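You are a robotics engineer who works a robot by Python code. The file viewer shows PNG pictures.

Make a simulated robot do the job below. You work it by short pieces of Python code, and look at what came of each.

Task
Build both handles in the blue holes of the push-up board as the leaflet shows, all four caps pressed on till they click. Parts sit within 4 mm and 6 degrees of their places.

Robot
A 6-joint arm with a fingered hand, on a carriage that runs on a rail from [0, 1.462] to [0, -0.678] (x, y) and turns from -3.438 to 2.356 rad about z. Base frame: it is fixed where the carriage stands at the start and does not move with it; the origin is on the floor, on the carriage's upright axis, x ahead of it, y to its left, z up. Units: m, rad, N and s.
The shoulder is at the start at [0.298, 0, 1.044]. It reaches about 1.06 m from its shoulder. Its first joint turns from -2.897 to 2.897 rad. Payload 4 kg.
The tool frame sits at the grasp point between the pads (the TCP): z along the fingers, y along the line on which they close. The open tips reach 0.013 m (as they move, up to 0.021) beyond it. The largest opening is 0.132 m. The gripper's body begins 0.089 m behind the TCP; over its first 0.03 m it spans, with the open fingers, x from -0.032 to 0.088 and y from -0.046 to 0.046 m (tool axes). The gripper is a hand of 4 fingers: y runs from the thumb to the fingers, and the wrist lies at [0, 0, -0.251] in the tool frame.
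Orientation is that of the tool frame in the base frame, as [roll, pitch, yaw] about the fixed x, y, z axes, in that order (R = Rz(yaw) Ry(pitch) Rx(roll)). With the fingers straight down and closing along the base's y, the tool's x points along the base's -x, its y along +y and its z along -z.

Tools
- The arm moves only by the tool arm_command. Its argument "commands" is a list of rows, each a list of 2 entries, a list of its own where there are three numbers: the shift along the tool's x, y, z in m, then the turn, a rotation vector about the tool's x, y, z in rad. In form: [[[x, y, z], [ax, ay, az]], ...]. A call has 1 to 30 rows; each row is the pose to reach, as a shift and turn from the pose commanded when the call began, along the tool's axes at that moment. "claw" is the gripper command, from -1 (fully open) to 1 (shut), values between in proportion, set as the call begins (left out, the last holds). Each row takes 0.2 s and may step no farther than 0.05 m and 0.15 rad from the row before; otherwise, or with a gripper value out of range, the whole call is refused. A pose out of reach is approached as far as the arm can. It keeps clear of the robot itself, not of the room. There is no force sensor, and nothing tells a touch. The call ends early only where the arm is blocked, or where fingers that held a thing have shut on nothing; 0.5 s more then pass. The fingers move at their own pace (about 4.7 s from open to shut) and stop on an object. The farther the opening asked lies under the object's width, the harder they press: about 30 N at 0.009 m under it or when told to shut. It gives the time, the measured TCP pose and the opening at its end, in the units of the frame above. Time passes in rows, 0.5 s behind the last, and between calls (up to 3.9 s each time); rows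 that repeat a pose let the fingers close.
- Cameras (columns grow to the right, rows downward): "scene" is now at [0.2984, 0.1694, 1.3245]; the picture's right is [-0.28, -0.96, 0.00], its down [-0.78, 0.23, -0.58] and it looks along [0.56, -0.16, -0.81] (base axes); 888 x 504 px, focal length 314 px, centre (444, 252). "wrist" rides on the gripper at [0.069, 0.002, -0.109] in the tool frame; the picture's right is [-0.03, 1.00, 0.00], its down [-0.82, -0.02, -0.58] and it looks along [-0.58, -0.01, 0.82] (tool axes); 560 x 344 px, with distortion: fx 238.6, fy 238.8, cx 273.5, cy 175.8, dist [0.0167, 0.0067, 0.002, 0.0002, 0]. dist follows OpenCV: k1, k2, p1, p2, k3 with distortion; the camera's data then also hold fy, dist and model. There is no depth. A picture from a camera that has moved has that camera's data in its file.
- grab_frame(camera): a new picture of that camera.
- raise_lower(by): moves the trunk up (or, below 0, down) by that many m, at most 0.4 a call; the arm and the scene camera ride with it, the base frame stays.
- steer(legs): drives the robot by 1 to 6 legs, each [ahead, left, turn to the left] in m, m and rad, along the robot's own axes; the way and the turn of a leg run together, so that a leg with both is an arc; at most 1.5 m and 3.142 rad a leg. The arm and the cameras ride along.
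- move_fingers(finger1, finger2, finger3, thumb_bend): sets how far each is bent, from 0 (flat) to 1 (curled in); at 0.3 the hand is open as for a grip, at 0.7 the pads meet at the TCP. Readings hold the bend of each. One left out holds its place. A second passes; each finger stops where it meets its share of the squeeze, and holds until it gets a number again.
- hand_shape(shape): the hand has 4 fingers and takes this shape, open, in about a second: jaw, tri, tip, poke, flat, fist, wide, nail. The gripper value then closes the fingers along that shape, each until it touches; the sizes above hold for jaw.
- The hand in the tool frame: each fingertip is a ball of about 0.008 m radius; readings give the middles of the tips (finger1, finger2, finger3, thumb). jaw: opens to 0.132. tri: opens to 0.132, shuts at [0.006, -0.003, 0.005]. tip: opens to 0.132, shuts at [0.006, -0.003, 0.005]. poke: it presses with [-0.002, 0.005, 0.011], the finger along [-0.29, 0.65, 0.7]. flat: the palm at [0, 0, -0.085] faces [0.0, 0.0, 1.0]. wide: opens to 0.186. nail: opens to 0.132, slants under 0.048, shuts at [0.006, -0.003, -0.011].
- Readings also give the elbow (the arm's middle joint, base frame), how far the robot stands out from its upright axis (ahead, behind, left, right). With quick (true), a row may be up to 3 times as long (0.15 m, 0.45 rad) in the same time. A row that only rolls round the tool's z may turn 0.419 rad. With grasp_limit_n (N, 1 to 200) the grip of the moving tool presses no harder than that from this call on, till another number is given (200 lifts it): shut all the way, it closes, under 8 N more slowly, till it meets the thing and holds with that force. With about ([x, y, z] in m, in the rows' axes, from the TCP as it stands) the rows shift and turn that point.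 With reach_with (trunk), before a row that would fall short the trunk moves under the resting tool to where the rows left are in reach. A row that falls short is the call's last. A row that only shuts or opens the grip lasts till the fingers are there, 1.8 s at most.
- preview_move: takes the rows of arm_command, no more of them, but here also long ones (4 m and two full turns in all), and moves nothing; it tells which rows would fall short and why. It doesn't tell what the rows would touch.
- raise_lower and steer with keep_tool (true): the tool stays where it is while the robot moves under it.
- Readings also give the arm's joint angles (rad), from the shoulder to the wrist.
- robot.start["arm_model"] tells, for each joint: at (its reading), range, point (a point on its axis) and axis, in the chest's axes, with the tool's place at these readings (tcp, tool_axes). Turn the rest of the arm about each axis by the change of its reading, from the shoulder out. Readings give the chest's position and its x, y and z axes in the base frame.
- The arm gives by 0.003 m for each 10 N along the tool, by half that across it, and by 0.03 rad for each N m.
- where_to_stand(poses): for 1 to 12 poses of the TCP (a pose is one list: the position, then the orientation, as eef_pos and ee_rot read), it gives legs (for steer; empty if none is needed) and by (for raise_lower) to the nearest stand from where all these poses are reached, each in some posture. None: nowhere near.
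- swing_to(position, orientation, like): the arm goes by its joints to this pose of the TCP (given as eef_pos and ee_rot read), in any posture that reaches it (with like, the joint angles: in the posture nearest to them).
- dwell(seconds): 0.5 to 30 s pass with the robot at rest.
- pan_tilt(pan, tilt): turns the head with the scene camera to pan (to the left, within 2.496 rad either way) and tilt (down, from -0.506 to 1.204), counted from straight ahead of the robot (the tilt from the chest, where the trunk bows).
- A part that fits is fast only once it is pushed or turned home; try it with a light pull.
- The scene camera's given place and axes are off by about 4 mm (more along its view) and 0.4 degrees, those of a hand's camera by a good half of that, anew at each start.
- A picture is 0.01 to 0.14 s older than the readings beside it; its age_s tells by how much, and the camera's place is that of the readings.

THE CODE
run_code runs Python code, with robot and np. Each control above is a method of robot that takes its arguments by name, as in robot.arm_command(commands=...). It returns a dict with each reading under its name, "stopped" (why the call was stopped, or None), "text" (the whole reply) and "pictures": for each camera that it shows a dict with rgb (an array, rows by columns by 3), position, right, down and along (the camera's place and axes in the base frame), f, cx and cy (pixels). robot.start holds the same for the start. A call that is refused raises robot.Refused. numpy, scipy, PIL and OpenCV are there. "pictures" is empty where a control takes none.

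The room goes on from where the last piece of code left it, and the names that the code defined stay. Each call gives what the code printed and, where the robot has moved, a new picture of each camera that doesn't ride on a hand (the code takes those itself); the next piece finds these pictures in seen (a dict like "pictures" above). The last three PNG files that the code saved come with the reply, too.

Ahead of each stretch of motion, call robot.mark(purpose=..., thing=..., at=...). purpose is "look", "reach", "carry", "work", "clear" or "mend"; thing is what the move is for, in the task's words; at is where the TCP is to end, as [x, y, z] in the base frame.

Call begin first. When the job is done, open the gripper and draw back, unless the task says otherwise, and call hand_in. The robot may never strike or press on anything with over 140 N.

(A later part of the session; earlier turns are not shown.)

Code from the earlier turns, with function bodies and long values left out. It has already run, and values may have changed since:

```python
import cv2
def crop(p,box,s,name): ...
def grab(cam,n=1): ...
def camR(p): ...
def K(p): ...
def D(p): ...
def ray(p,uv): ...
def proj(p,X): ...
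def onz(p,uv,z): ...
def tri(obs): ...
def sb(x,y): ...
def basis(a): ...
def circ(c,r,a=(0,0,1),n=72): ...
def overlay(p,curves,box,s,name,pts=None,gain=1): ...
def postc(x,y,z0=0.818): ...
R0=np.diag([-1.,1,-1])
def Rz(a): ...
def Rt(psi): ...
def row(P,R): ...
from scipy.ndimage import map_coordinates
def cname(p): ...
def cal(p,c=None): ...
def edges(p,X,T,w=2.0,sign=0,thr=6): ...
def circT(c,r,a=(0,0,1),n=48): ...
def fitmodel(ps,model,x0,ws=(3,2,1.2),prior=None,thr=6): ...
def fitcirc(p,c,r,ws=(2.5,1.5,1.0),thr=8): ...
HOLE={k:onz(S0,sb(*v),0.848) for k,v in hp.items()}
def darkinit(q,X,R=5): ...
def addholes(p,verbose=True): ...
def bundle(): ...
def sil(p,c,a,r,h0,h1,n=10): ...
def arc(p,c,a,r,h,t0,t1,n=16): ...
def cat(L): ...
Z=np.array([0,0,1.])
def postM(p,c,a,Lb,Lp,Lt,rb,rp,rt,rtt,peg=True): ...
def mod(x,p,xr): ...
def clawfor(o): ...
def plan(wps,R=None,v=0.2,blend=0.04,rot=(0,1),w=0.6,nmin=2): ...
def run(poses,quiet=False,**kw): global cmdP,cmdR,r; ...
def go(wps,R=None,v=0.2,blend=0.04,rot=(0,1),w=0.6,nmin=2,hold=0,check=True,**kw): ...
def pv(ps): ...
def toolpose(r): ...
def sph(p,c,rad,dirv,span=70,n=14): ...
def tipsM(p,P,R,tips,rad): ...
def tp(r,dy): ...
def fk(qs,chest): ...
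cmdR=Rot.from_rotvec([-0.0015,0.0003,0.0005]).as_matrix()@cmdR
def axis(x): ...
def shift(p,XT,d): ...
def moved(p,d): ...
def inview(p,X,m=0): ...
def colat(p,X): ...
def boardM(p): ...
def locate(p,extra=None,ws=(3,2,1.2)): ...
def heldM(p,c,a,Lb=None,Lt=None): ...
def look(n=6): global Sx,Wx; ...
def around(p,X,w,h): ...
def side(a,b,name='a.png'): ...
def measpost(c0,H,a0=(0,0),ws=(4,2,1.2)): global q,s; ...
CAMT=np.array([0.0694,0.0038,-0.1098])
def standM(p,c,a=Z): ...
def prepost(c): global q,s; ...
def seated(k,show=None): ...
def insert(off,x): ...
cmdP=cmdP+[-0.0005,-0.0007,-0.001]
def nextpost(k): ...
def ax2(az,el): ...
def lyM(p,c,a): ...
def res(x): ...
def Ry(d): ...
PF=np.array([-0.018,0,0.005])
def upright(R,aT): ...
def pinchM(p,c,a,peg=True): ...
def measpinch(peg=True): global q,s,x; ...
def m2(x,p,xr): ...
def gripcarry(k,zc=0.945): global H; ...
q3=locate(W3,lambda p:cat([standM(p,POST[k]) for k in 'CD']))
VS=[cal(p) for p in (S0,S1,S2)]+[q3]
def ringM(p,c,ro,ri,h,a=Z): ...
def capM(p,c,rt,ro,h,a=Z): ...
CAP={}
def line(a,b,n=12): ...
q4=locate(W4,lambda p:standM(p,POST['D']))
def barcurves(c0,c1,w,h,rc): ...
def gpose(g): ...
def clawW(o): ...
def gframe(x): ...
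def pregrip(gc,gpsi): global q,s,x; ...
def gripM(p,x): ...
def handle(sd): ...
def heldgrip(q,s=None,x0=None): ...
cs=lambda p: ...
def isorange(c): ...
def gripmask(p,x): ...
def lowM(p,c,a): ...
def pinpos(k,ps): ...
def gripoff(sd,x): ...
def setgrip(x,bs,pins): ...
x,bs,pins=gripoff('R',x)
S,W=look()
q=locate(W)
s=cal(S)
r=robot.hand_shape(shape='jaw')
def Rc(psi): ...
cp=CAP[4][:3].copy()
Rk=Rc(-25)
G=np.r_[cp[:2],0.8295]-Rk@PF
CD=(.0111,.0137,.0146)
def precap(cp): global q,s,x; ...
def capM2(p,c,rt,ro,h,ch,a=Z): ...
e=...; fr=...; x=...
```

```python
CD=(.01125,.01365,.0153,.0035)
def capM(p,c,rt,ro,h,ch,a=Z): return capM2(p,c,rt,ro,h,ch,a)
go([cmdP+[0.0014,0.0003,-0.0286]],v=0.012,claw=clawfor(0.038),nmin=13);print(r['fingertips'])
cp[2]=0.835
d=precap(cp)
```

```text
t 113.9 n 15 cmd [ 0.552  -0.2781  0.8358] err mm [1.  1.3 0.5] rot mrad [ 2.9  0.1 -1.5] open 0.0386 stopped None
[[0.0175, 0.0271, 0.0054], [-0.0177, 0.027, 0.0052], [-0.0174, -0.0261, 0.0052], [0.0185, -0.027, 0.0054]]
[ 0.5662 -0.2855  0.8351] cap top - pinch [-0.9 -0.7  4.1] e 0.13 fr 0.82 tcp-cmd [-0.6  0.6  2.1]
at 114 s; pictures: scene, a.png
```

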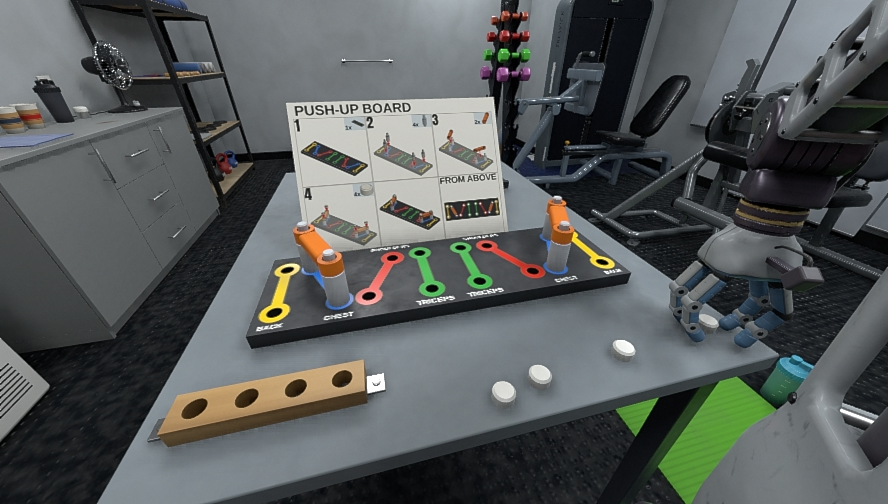

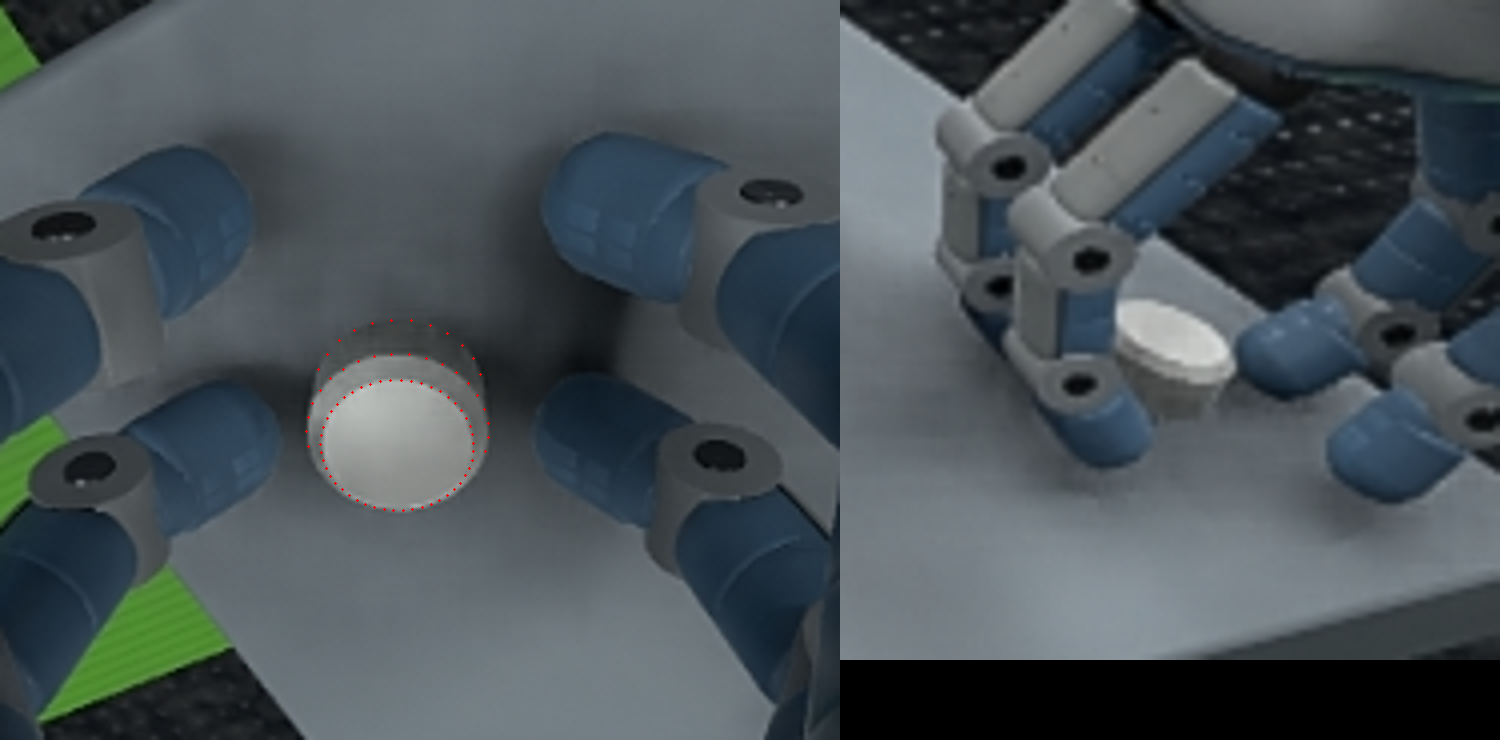

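```python
run([(cmdP+[-0.0005,-0.0007,-0.0015],cmdR)]*5,claw=clawfor(0.016),grasp_limit_n=30);print(r['fingertips'],r['bend'])
def capH(p,c,a):
    rt,ro,h,ch=CD
    if cname(p)=='wrist': return cat([circT(c,rt,a),arc(p,c,a,ro,-ch,-75,75,24),arc(p,c,a,ro,-h,-60,60,24)])
    return cat([circT(c,rt,a,24),arc(p,c,a,ro,-ch,-60,60,12),arc(p,c,a,ro,-h,-60,60,12)])
def heldcap(q,s=None,c0=None):
    tcp=q['position']-cmdR@CAMT;c0=tcp+cmdR@PF+[0,0,.007] if c0 is None else c0
    x,e,fr,M=fitmodel([q]+([s] if s else []),lambda x,p,xr:capH(p,x[:3],axis(x[3:])),np.r_[c0,0,0],ws=(3,2,1.2),prior=[.005,.005,.002,.1,.1],thr=3)
    print('cap',x,'top - pinch',np.round((x[:3]-tcp-cmdR@PF)*1e3,1),'e %.2f fr %.2f'%(e,fr));return x,fr
S,W=look();q=cal(W);s=cal(S);x,fr=heldcap(q)
side(overlay(q,[capH(q,x[:3],axis(x[3:]))[0]],(200,115,340,240),6,None,gain=1.3),overlay(s,[],around(s,cp,110,110),6,None))
```

```text
t 115.4 n 5 cmd [ 0.5515 -0.2788  0.8343] err mm [-0.7  1.6  0.9] rot mrad [ 0.7 -2.2 -1.4] open 0.0228 stopped None
[[0.0181, 0.0076, 0.0006], [-0.0185, 0.0182, 0.0039], [-0.0178, -0.0187, 0.0035], [0.0183, -0.0127, 0.0015]] [0.71, 0.65, 0.64, 0.64]
cap [ 0.5764 -0.2909  0.8148 -0.0358  0.0178] top - pinch [ 10.7  -5.3 -13.8] e 0.18 fr 0.47
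at 116 s; pictures: scene, a.png
```

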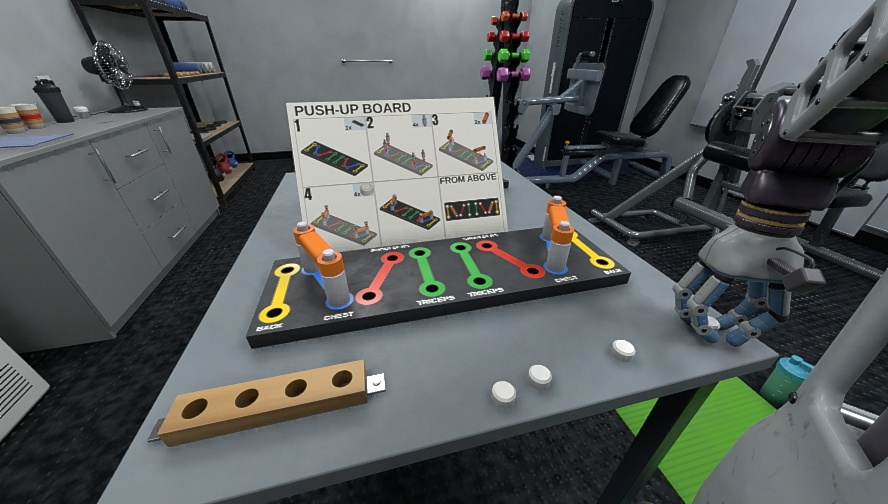

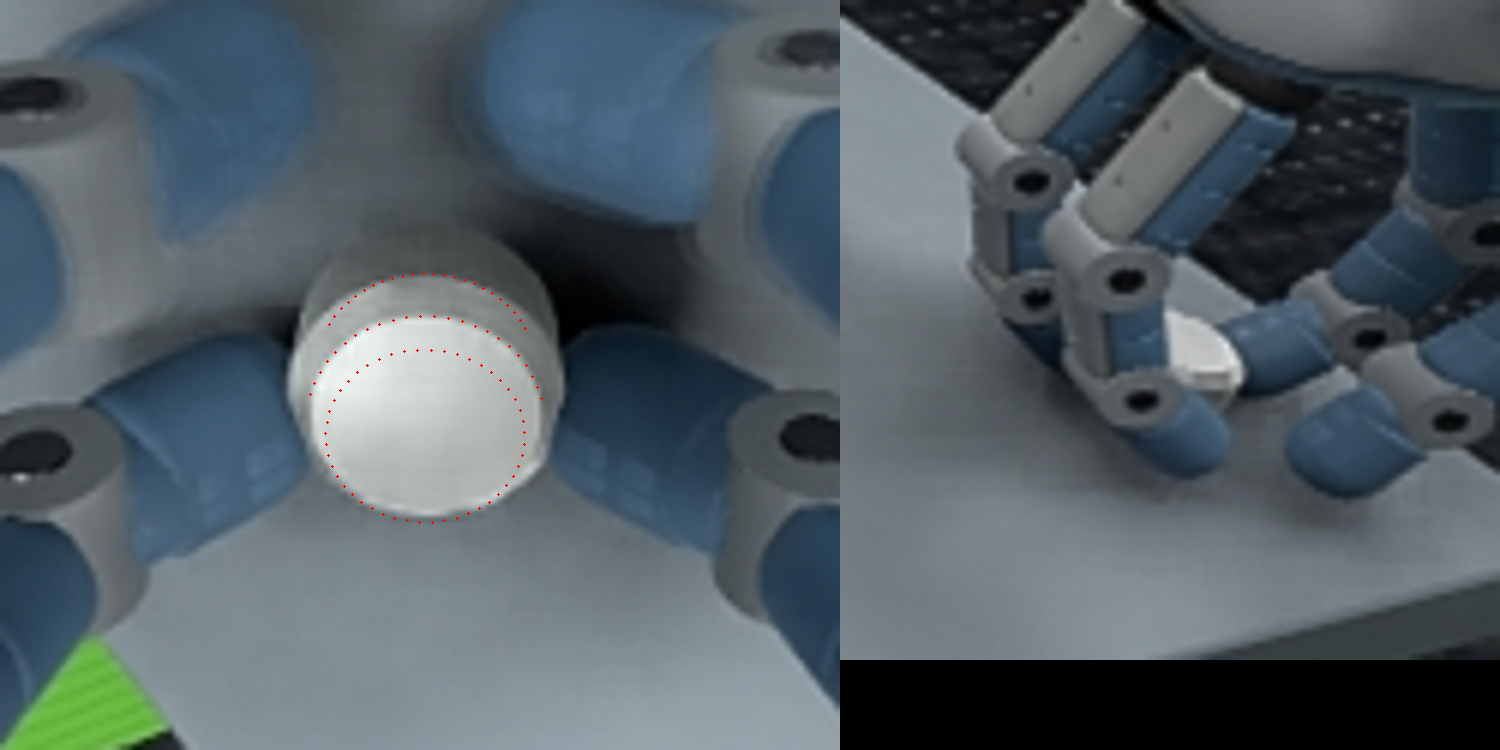

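```python
def topinit(q,c0):
    uv=proj(q,c0)[0];g=cv2.GaussianBlur(q['f32'].mean(2),(0,0),0.7);gy,gx=np.gradient(g)
    ring=proj(q,circ(c0,CD[0],n=40));nr=ring-ring.mean(0);nr/=np.linalg.norm(nr,axis=1)[:,None];best=(-1e9,)
    for du in np.arange(-12,12.1,.5):
        for dv in np.arange(-12,12.1,.5):
            co=[ring[:,1]+dv-.5,ring[:,0]+du-.5];e=-(map_coordinates(gx,co,order=1)*nr[:,0]+map_coordinates(gy,co,order=1)*nr[:,1])
            sc=np.clip(e,-6,6).sum()+0.01*e.sum()
            if sc>best[0]:best=(sc,du,dv)
    return onz(q,uv+best[1:],c0[2])
def heldcap(q,s=None,c0=None,pz=.002):
    tcp=q['position']-cmdR@CAMT;c0=tcp+cmdR@PF+[0,0,.006] if c0 is None else c0
    c0=topinit(q,c0)
    x,e,fr,M=fitmodel([q]+([s] if s else []),lambda x,p,xr:capH(p,x[:3],axis(x[3:])),np.r_[c0,0,0],ws=(2,1.5,1.2),prior=[.005,.005,pz,.1,.1],thr=2.5)
    print('cap',x,'top - pinch',np.round((x[:3]-tcp-cmdR@PF)*1e3,1),'e %.2f fr %.2f'%(e,fr));return x,fr
S,W=look();q=cal(W);s=cal(S);x,fr=heldcap(q)
side(overlay(q,[capH(q,x[:3],axis(x[3:]))[0]],(200,100,340,240),6,None,gain=1.3),overlay(s,[],around(s,cp,110,110),6,None))
print(robot.preview_move(commands=[[[0,0,0],[0,0,0]]])['text'])
```

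```text
cap [ 0.5629 -0.2833  0.8355  0.0287 -0.0171] top - pinch [-2.9  2.2  7.4] e 0.15 fr 0.90
every row is in reach
fingertips at the last pose, as now bent (base frame): [[0.537, -0.268, 0.839], [0.575, -0.269, 0.828], [0.561, -0.3, 0.829], [0.532, -0.277, 0.836]]
at 116 s; pictures: scene, a.png
```

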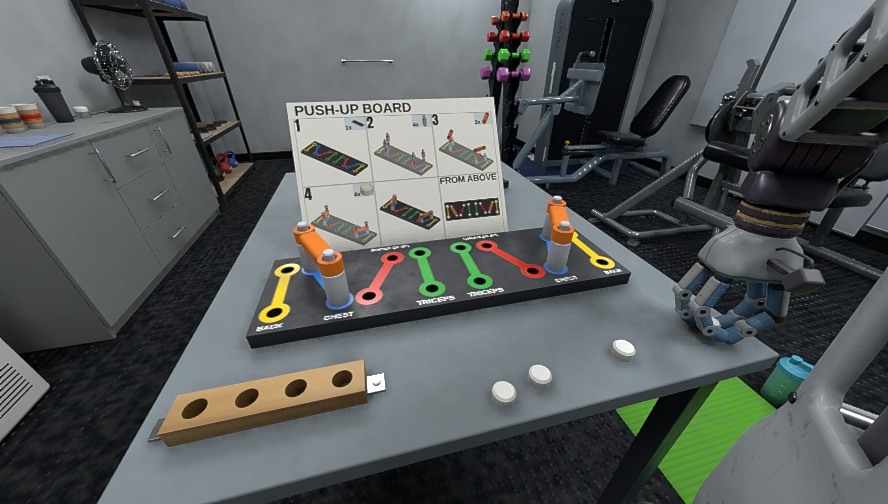

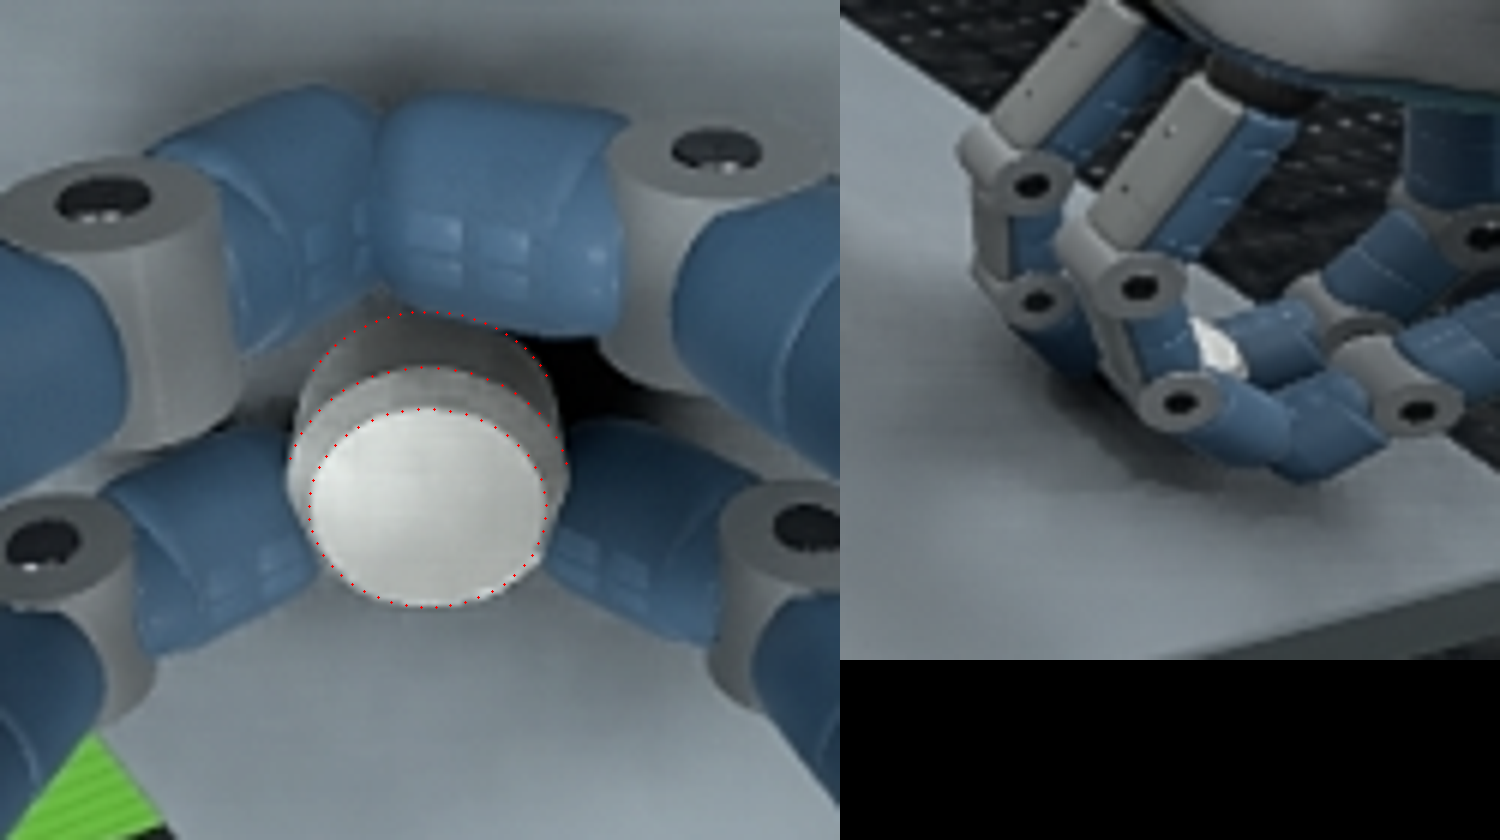

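```python
PIN={k:HOLE[k]+[0,0,.0870] for k in('bLn','bLf','bRn','bRf')}
def intool(x): 
    tcp=q['position']-cmdR@CAMT;return cmdR.T@(x[:3]-tcp),cmdR.T@axis(x[3:])
cT,aT=intool(x);print(cT,aT)
k='bRf';T=PIN[k]+[0,0,.015+.012]-cmdR@cT
robot.mark(purpose='carry',thing='cap',at=list(T-[0,0,.023]))
go([cmdP+[0,0,0.025]],v=0.06);print(r['fingertips'])
q=cal(grab('wrist',4));x,fr=heldcap(q);c2,a2=intool(x);print(c2,a2)
overlay(q,[capH(q,x[:3],axis(x[3:]))[0]],(200,100,340,240),6,'b.png',gain=1.3)
assert fr>0.6 and np.linalg.norm(c2-cT)<0.002
cT,aT=c2,a2
go([(cmdP[0]+0.04,cmdP[1]+0.01,0.985),(T[0],T[1],0.99),T],v=0.16,blend=0.06);print(r['fingertips'])
S,W=look();q=locate(W);s=cal(S);x,fr=heldcap(q);print(intool(x))
def ringTop(p,k): return cat([circT(HOLE[k]+[0,0,.0748],.0161),arc(p,HOLE[k]+[0,0,.0748],Z,.008,0,-80,80,12),circT(PIN[k],.0065,n=24)])
overlay(q,[capH(q,x[:3],axis(x[3:]))[0],ringTop(q,k)[0],ringTop(q,'bRn')[0],boardM(q)[0]],(0,0,560,344),2.5,'a.png',gain=1.2)
overlay(s,[capH(s,x[:3],axis(x[3:]))[0]],around(s,x[:3],80,80),10,'b.png')
```

```text
[-0.0137  0.0008 -0.002 ] [ 0.0714 -0.0033 -0.9974]
t 117.2 n 4 cmd [ 0.5515 -0.2788  0.8593] err mm [-1.3  1.5 -1. ] rot mrad [ 1.6 -0.4 -1.4] open 0.0252 stopped None
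[[0.018, 0.0118, 0.0015], [-0.0185, 0.0182, 0.0039], [-0.0178, -0.0187, 0.0035], [0.0178, -0.0152, 0.0032]]
cap [ 0.5613 -0.2839  0.8582  0.0291 -0.0112] top - pinch [-3.8  2.3  5.7] e 0.08 fr 0.89
[-0.013   0.0005 -0.0002] [ 0.0735  0.0021 -0.9973]
Traceback (most recent call last):
  File "code55", line 11, in <module>
    assert fr>0.6 and np.linalg.norm(c2-cT)<0.002
           ^^^^^^^^^^^^^^^^^^^^^^^^^^^^^^^^^^^^^^
AssertionError
at 117 s; pictures: scene, b.png
```

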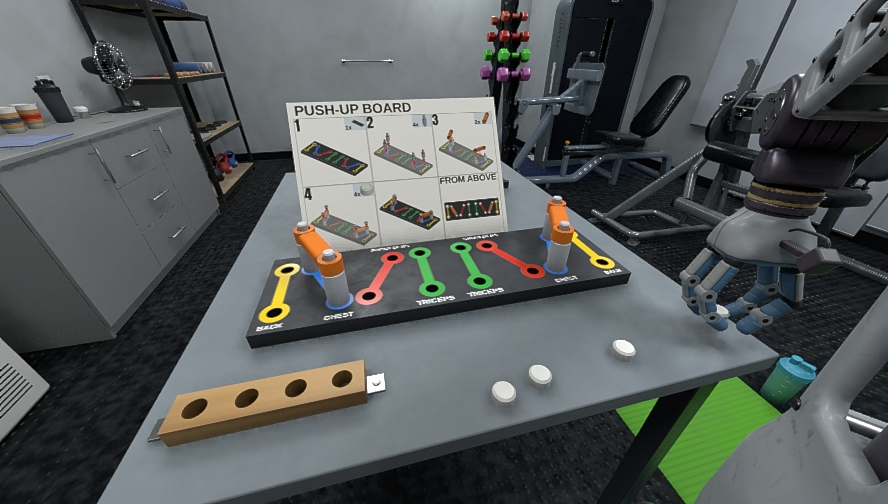

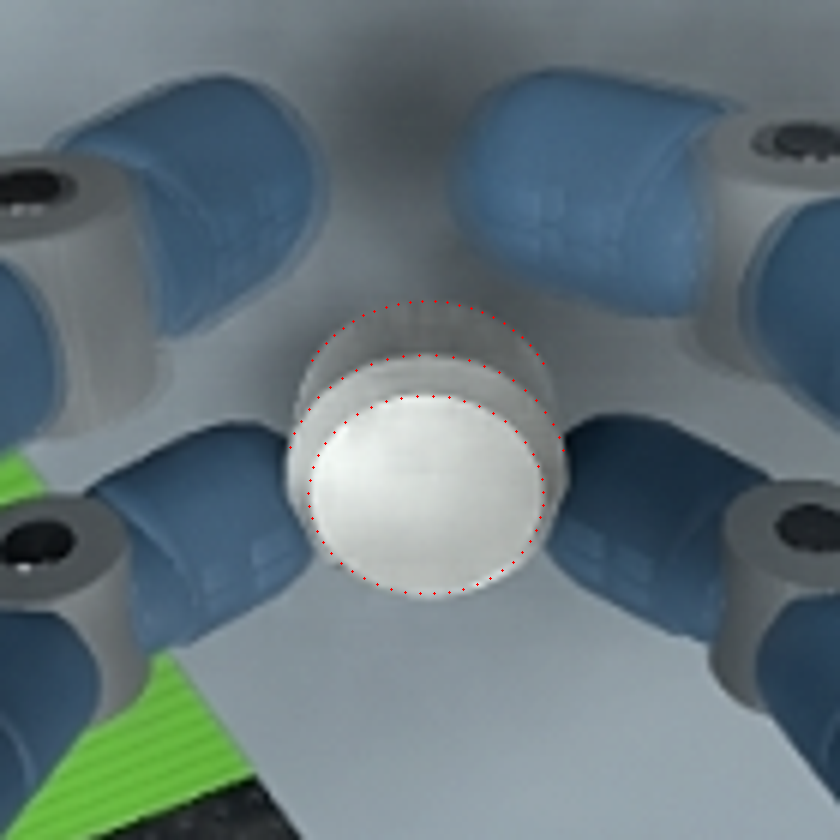

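```python
q=cal(grab('wrist',4));x,fr=heldcap(q);c3,a3=intool(x);print(c3,a3)
assert fr>0.6 and np.linalg.norm(c3-c2)<0.0012
cT,aT=c3,a3;T=PIN[k]+[0,0,.015+.012]-cmdR@cT
go([(cmdP[0]+0.04,cmdP[1]+0.01,0.985),(T[0],T[1],0.99),T],v=0.16,blend=0.06);print(r['fingertips'])
S,W=look();q=locate(W);s=cal(S);x,fr=heldcap(q);print(intool(x))
def ringTop(p,k): return cat([circT(HOLE[k]+[0,0,.0748],.0161),arc(p,HOLE[k]+[0,0,.0748],Z,.008,0,-80,80,12),circT(PIN[k],.0065,n=24)])
overlay(q,[capH(q,x[:3],axis(x[3:]))[0],ringTop(q,k)[0],boardM(q)[0]],(0,0,560,344),2.5,'a.png',gain=1.2)
overlay(s,[capH(s,x[:3],axis(x[3:]))[0]],around(s,x[:3],80,80),10,'b.png')
```

```text
cap [ 0.557  -0.2819  0.8603  0.0801 -0.0202] top - pinch [-8.1  4.3  7.9] e 0.13 fr 0.78
[-0.0081  0.0005 -0.002 ] [ 0.0238  0.0155 -0.9996]
Traceback (most recent call last):
  File "code56", line 3, in <module>
    assert fr>0.6 and np.linalg.norm(c3-c2)<0.0012
           ^^^^^^^^^^^^^^^^^^^^^^^^^^^^^^^^^^^^^^^
AssertionError
at 120 s; pictures: none, as the robot has not moved
```

```python
S,W=look();q=cal(W);s=cal(S);x,fr=heldcap(q,c0=cmdP+cmdR@c3);print(intool(x))
side(overlay(q,[capH(q,x[:3],axis(x[3:]))[0]],(200,100,340,240),6,None,gain=1.3),overlay(s,[],around(s,x[:3],110,110),6,None))
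print(robot.preview_move(commands=[[[0,0,0],[0,0,0]]])['text'])
```

```text
cap [ 0.5569 -0.2819  0.8605  0.0822 -0.0273] top - pinch [-8.2  4.3  8.1] e 0.10 fr 0.80
(array([-0.008 ,  0.0005, -0.0021]), array([ 0.0189,  0.01  , -0.9998]))
every row is in reach
fingertips at the last pose, as now bent (base frame): [[0.537, -0.269, 0.865], [0.57, -0.28, 0.858], [0.566, -0.289, 0.859], [0.533, -0.275, 0.863]]
at 120 s; pictures: scene, a.png
```

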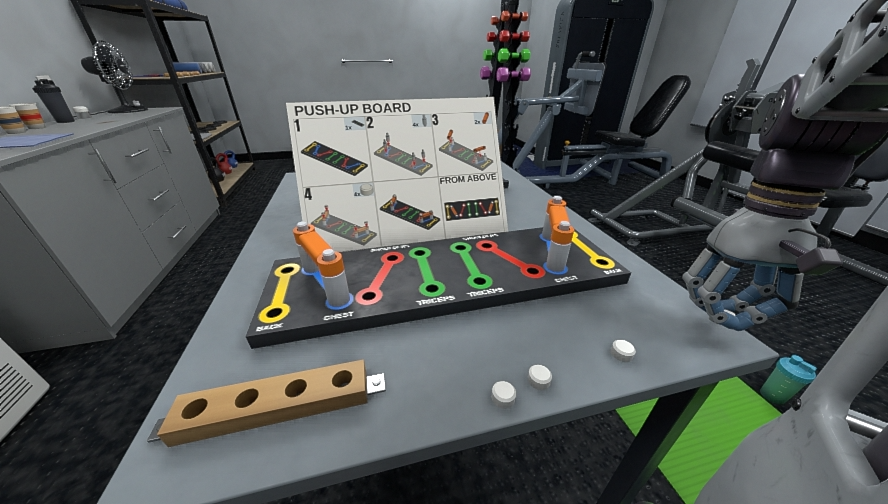

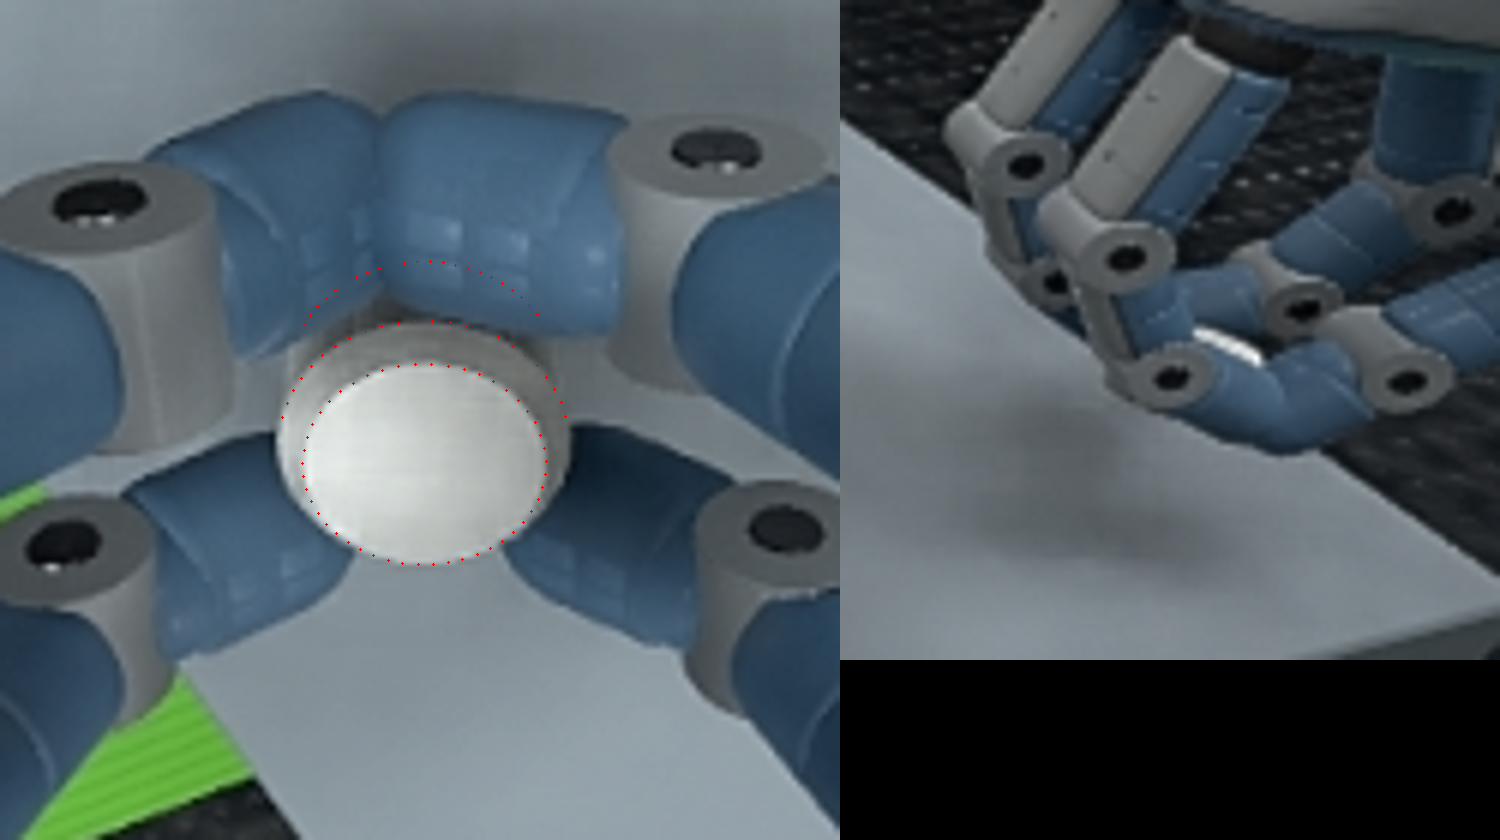

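```python
cT,aT=intool(x)
Rk=Rt(-25);cw=cmdP+cmdR@cT
T=np.r_[cw[:2],0]-Rk@cT;T[2]=0.834
robot.mark(purpose='mend',thing='cap',at=list(T))
go([T],Rk,v=0.04,rot=(0,0.8));print(r['fingertips'])
run([(cmdP,cmdR)],claw=clawfor(0.034),grasp_limit_n=15);print(r['fingertips'])
def precap(cp):
    global q,s,x
    S,W=look();q=cal(W);s=cal(S);cp=topinit(q,np.r_[cp[:2],0.835])
    x,e,fr,M=fitmodel([q],lambda x,p,xr:capM(p,x,*CD),cp,ws=(2,1.2),prior=[.01,.01,.0005],thr=3)
    tcp=q['position']-cmdR@CAMT;d=x-tcp;print(x,'cap top - tcp',np.round(d*1e3,1),'e %.2f fr %.2f'%(e,fr),'tcp-cmd',np.round((tcp-cmdP)*1e3,1))
    side(overlay(q,[capM(q,x,*CD)[0]],(170,75,380,260),4,None),overlay(s,[],around(s,cp,110,110),6,None));return d
d=precap(cw)
```

```text
t 120.8 n 5 cmd [ 0.5517 -0.2789  0.834 ] err mm [1.3 1.4 3.6] rot mrad [ 1.   0.7 -2.3] open 0.0165 stopped stopped in row 5: the held thing left the tool; the commanded pose is now the measured one
clock: 120.8
eef_pos: [0.553, -0.2775, 0.8376]
ee_rot: [3.141, -0.001, 2.703]
opening: 0.0165
shape: jaw
bend: [0.62, 0.63, 0.65, 0.65]
fingertips: [[0.0179, 0.02, 0.0062], [-0.0186, 0.0195, 0.0062], [-0.0183, -0.0166, 0.0048], [0.0182, -0.0167, 0.0045]]
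joint angles: [0.867, -0.019, 0.0, 2.197, 0.0, 0.963, -2.0]
elbow: [0.3364, -0.0272, 1.2711]
joints allow a turn about the tool's z of: [4.887, -0.873]
trunk travel left (down, up): [-0.161, 0.467]
robot x, y, heading: [-0.0023, -0.0001, 0.001]
stands out: [0.613, 0.3, 1.692, 0.908]
chest position: [0.3181, -0.0004, 0.8453]
chest axes: [[1.0, -0.0001, 0.0], [0.0001, 1.0, 0.0], [0.0, 0.0, 1.0]]
head pan, tilt: [-0.248, 0.552]
stopped in row 5: the held thing left the tool; the commanded pose is now the measured one
Traceback (most recent call last):
  File "code58", line 6, in <module>
    go([T],Rk,v=0.04,rot=(0,0.8));print(r['fingertips'])
    ~~^^^^^^^^^^^^^^^^^^^^^^^^^^^
  File "code9", line 36, in go
    return run(ps,**kw)
  File "code9", line 29, in run
    if r['stopped']: print(r['text']);raise RuntimeError('stopped')
                                      ^^^^^^^^^^^^^^^^^^^^^^^^^^^^^
RuntimeError: stopped
at 121 s; pictures: scene
```

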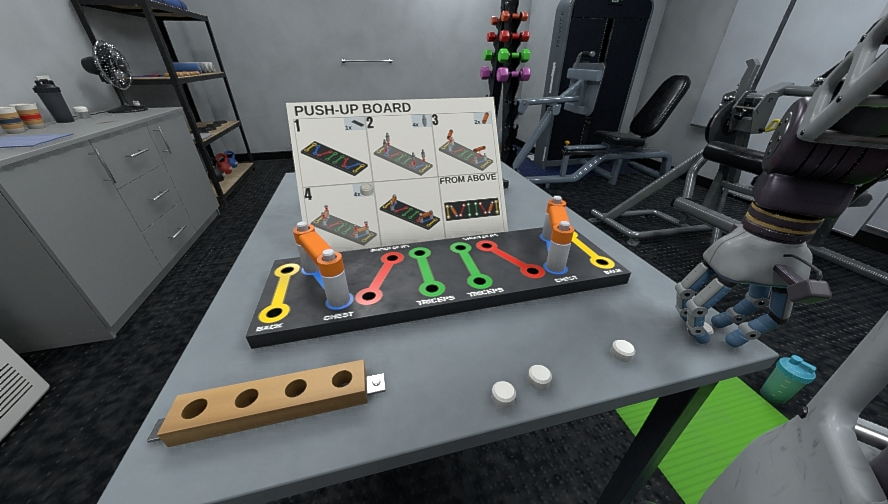

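```python
EOFF=np.array([0.0006,0.0014,-0.0002])   # mean reading minus scene frame
cmdP=np.array(r['eef_pos'])-EOFF;cmdR=Rt(-25.1)
def precap(cp):
    global q,s,x
    S,W=look();q=cal(W);s=cal(S);cp=topinit(q,np.r_[cp[:2],0.835])
    x,e,fr,M=fitmodel([q],lambda x,p,xr:capM(p,x,*CD),cp,ws=(2,1.2),prior=[.01,.01,.0005],thr=3)
    tcp=q['position']-cmdR@CAMT;d=x-tcp;print(x,'cap top - tcp',np.round(d*1e3,1),'e %.2f fr %.2f'%(e,fr),'tcp-cmd',np.round((tcp-cmdP)*1e3,1))
    side(overlay(q,[capM(q,x,*CD)[0]],(170,75,380,260),4,None),overlay(s,[],around(s,cp,110,110),6,None));return d
d=precap(cw)
```

```text
[ 0.5579 -0.2742  0.8345] cap top - tcp [ 7.2  3.1 -3.1] e 0.28 fr 0.19 tcp-cmd [-1.7  1.6 -0.2]
at 121 s; pictures: a.png
```

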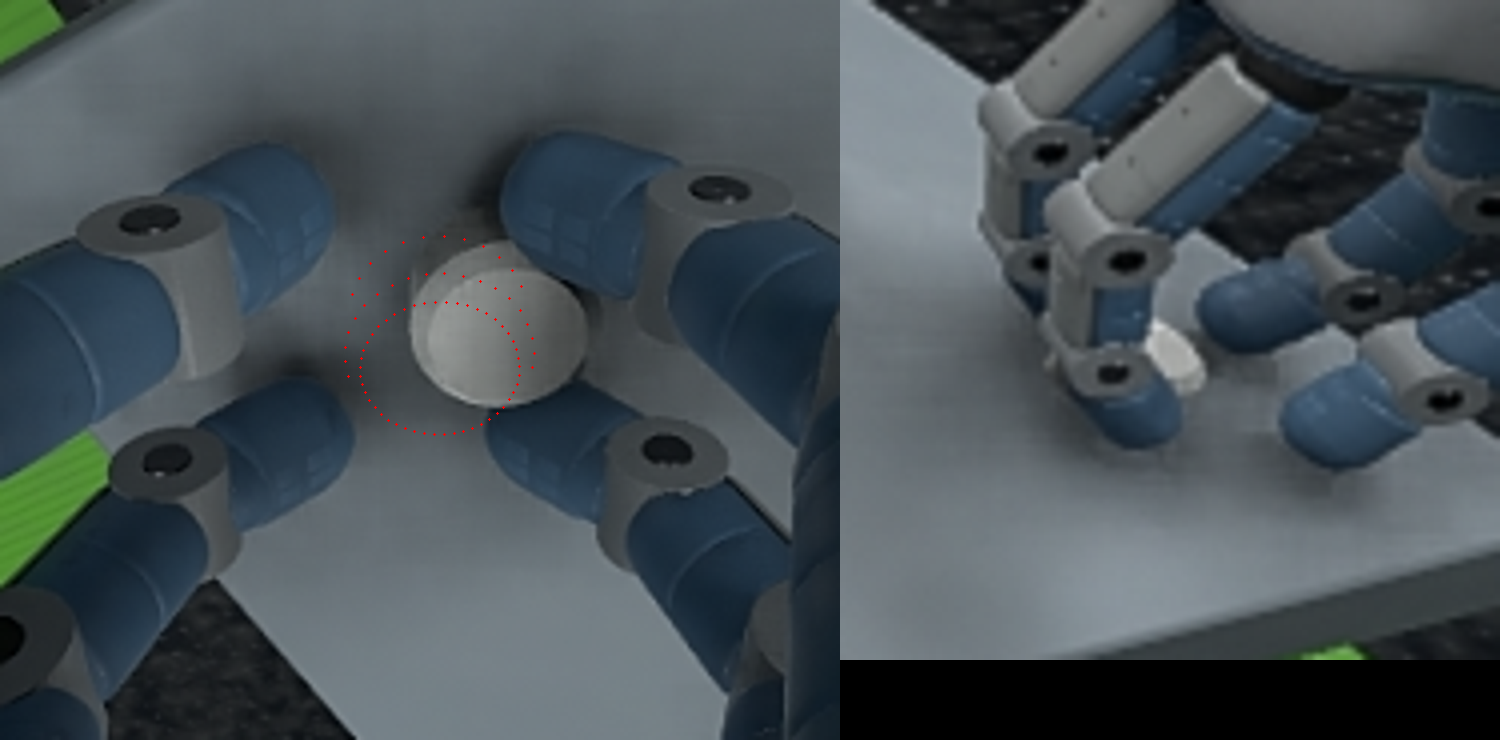

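```python
cw=onz(q,(170+508/4,75+337/4),0.835)
d=precap(cw);print(cmdR.T@d)
x,fr=heldcap(q,c0=x[:3],pz=.001);print(intool(x))
tcp=q['position']-cmdR@CAMT
cs=[capH(q,x[:3],axis(x[3:]))[0]]+[sph(q,tcp+cmdR@t,.008,Z,180,40)[0] for t in np.array(r['fingertips'])]
overlay(q,cs,(200,95,360,225),8,'b.png',gain=1.6)
```

```text
[ 0.5584 -0.2639  0.833 ] cap top - tcp [ 7.7 13.4 -4.6] e 0.13 fr 0.71 tcp-cmd [-1.7  1.6 -0.2]
[-0.0013  0.0154  0.0046]
cap [ 0.5585 -0.264   0.8328 -0.0051  0.0258] top - pinch [-8.5 21.   0.3] e 0.11 fr 0.69
(array([-0.0014,  0.0154,  0.0047]), array([ 0.0156,  0.0211, -0.9997]))
at 121 s; pictures: a.png, b.png
```

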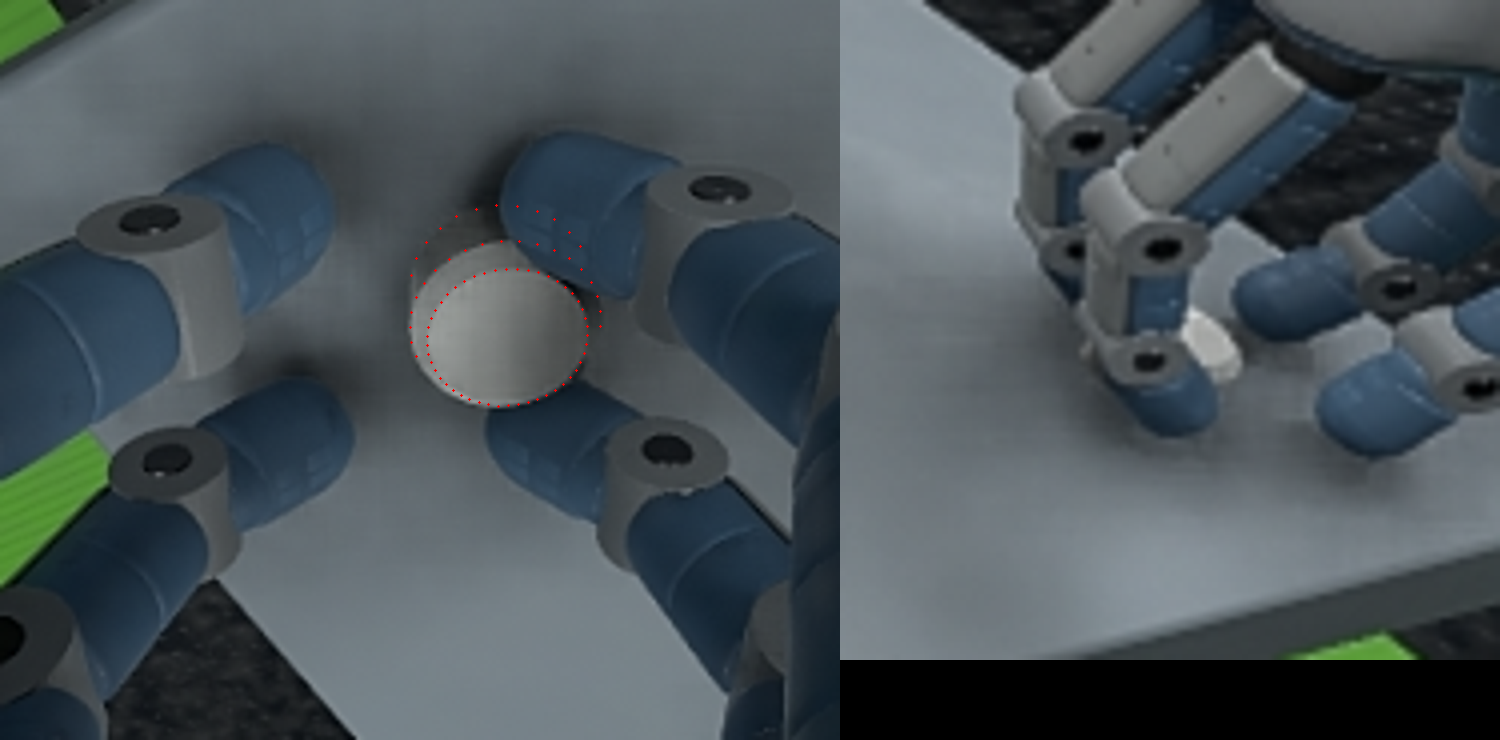

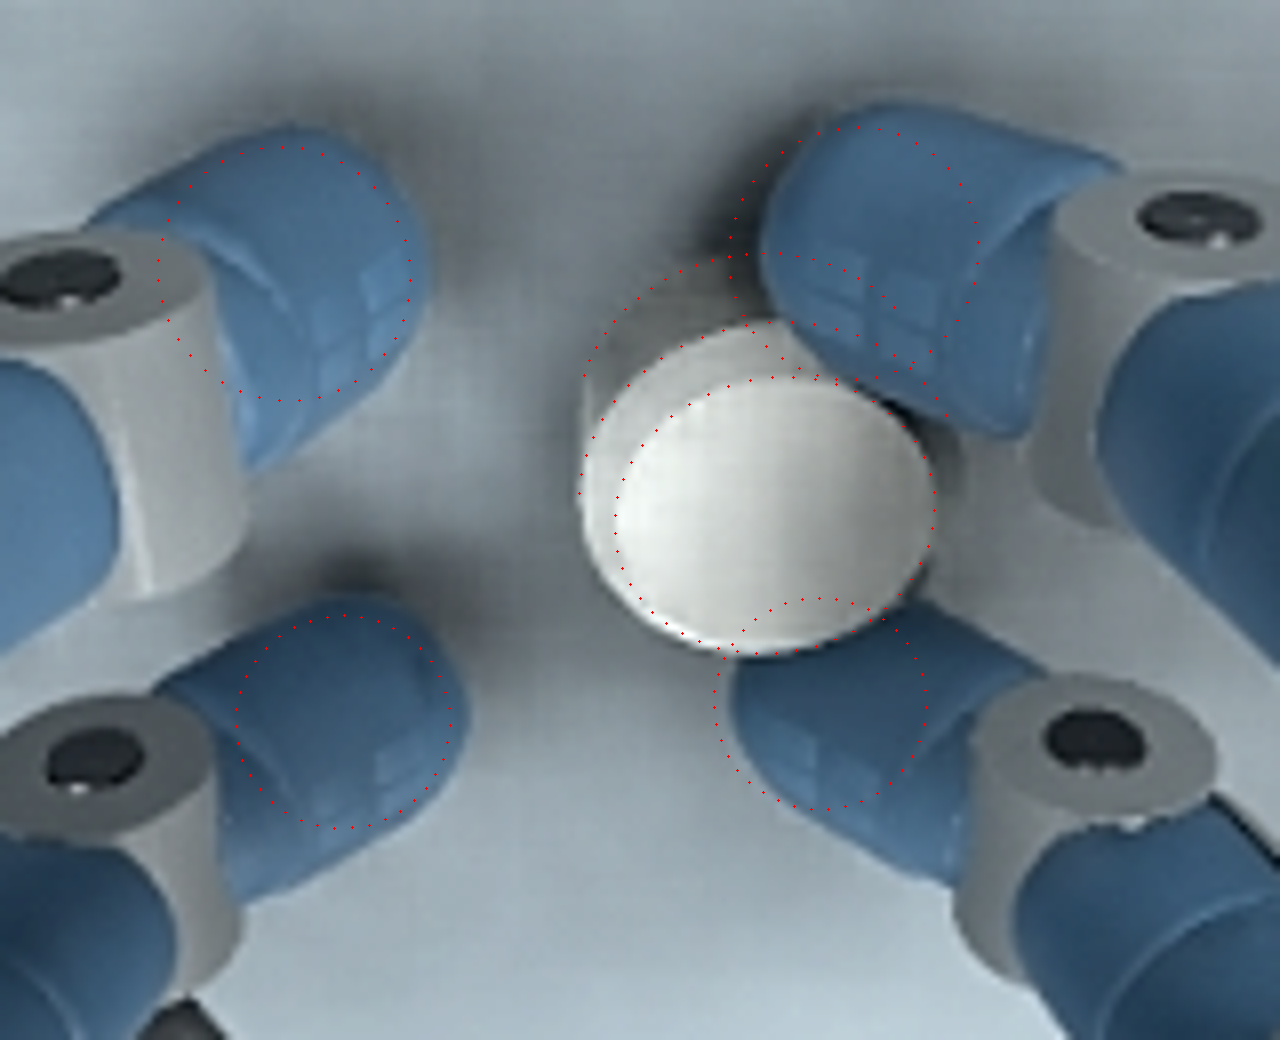

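```python
CAMT=np.array([0.0686,0.0028,-0.1098])
cw=onz(q,(170+508/4,75+337/4),0.835);d=cw-(q['position']-cmdR@CAMT);print(cw,cmdR.T@d)
go([cmdP+[d[0],d[1],-0.0015]],v=0.03,nmin=4,claw=clawfor(0.032),grasp_limit_n=15);print(r['fingertips'])
d=precap(cw);print(cmdR.T@d)
```

```text
[ 0.5566 -0.2633  0.835 ] [-0.0002  0.0143  0.0026]
t 122.3 n 4 cmd [ 0.5587 -0.2661  0.8363] err mm [-1.1  2.3  0.3] rot mrad [ 2.8 -0.2 -0.5] open 0.0326 stopped None
[[0.0181, 0.0255, 0.0049], [-0.0184, 0.0261, 0.0046], [-0.0174, -0.0241, 0.0049], [0.0178, -0.0244, 0.0044]]
[ 0.5554 -0.2569  0.835 ] cap top - tcp [-1.5  8.2 -3.5] e 0.31 fr 0.15 tcp-cmd [-1.7  1.   2.2]
[0.0048 0.0067 0.0035]
at 123 s; pictures: scene, a.png
```

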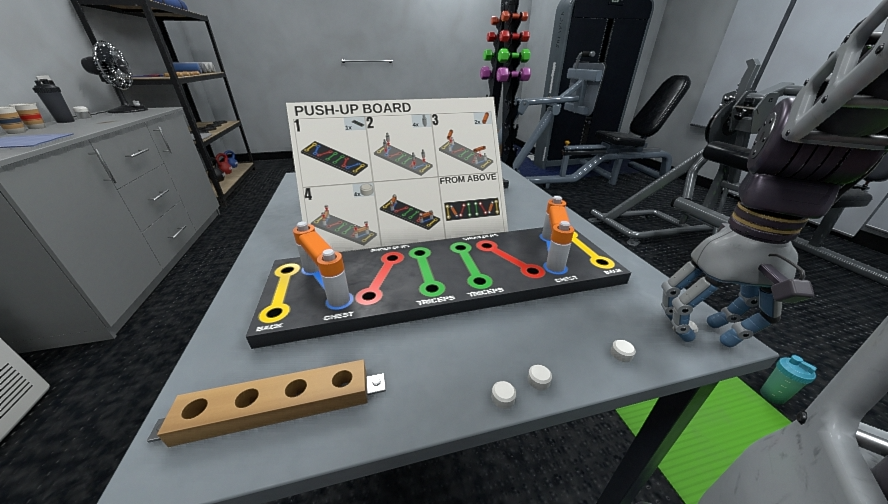

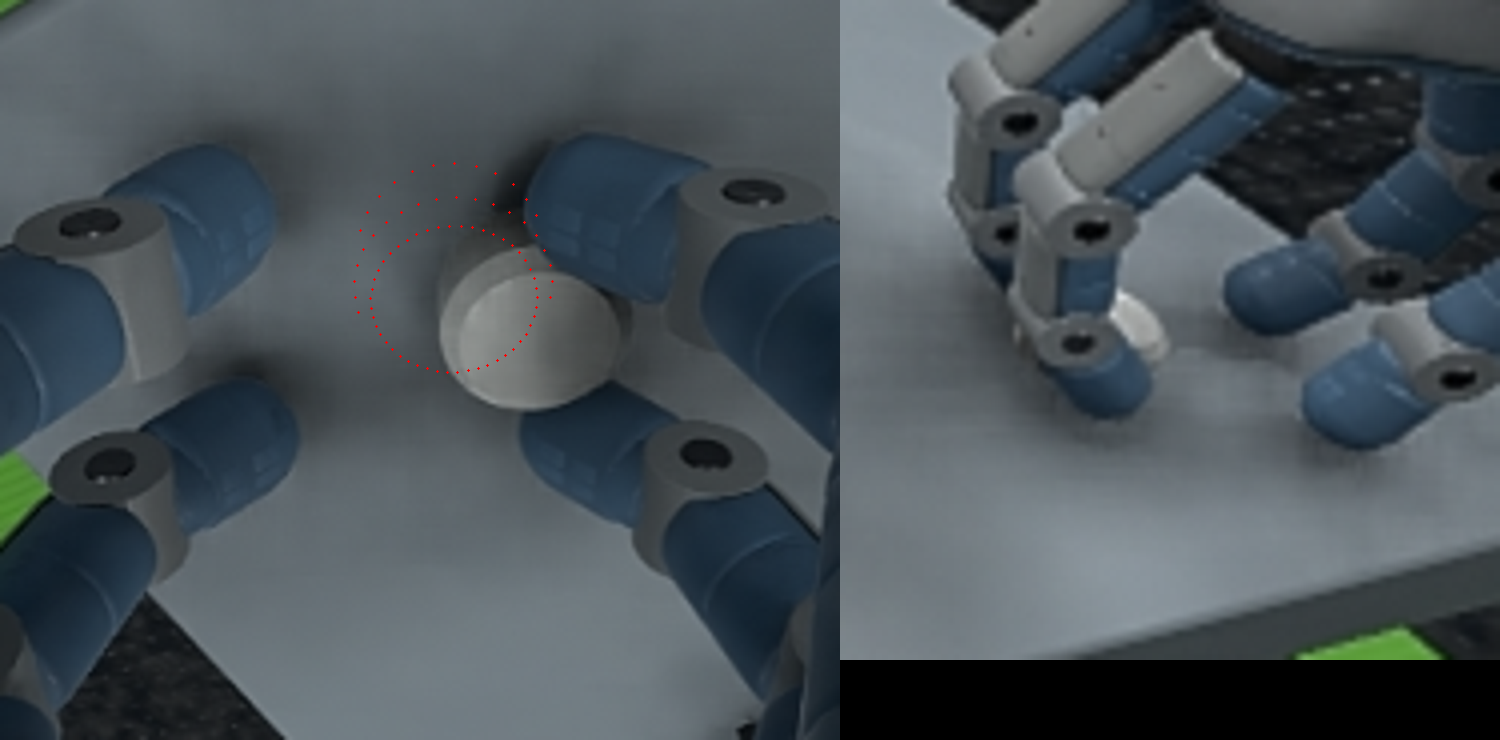

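```python
cw=onz(q,(170+540/4,75+340/4),0.835)
x,fr=heldcap(q,c0=cw,pz=.003);print(intool(x))
tcp=q['position']-cmdR@CAMT
cs=[capH(q,x[:3],axis(x[3:]))[0]]+[sph(q,tcp+cmdR@t,.008,Z,180,40)[0] for t in np.array(r['fingertips'])]
overlay(q,cs,(200,95,360,225),8,'b.png',gain=1.6)
overlay(s,[capH(s,x[:3],axis(x[3:]))[0]]+[sph(s,tcp+cmdR@t,.008,Z,180,40)[0] for t in np.array(r['fingertips'])],around(s,x[:3]+[0,-.02,0],100,70),12,'a.png',gain=1.4)
```

```text
cap [ 0.5673 -0.2494  0.834  -0.0022  0.0035] top - pinch [-5.9 23.4  0.5] e 0.10 fr 0.71
(array([-0.0027,  0.0186,  0.0045]), array([ 0.0035,  0.0022, -1.    ]))
at 123 s; pictures: b.png, a.png
```

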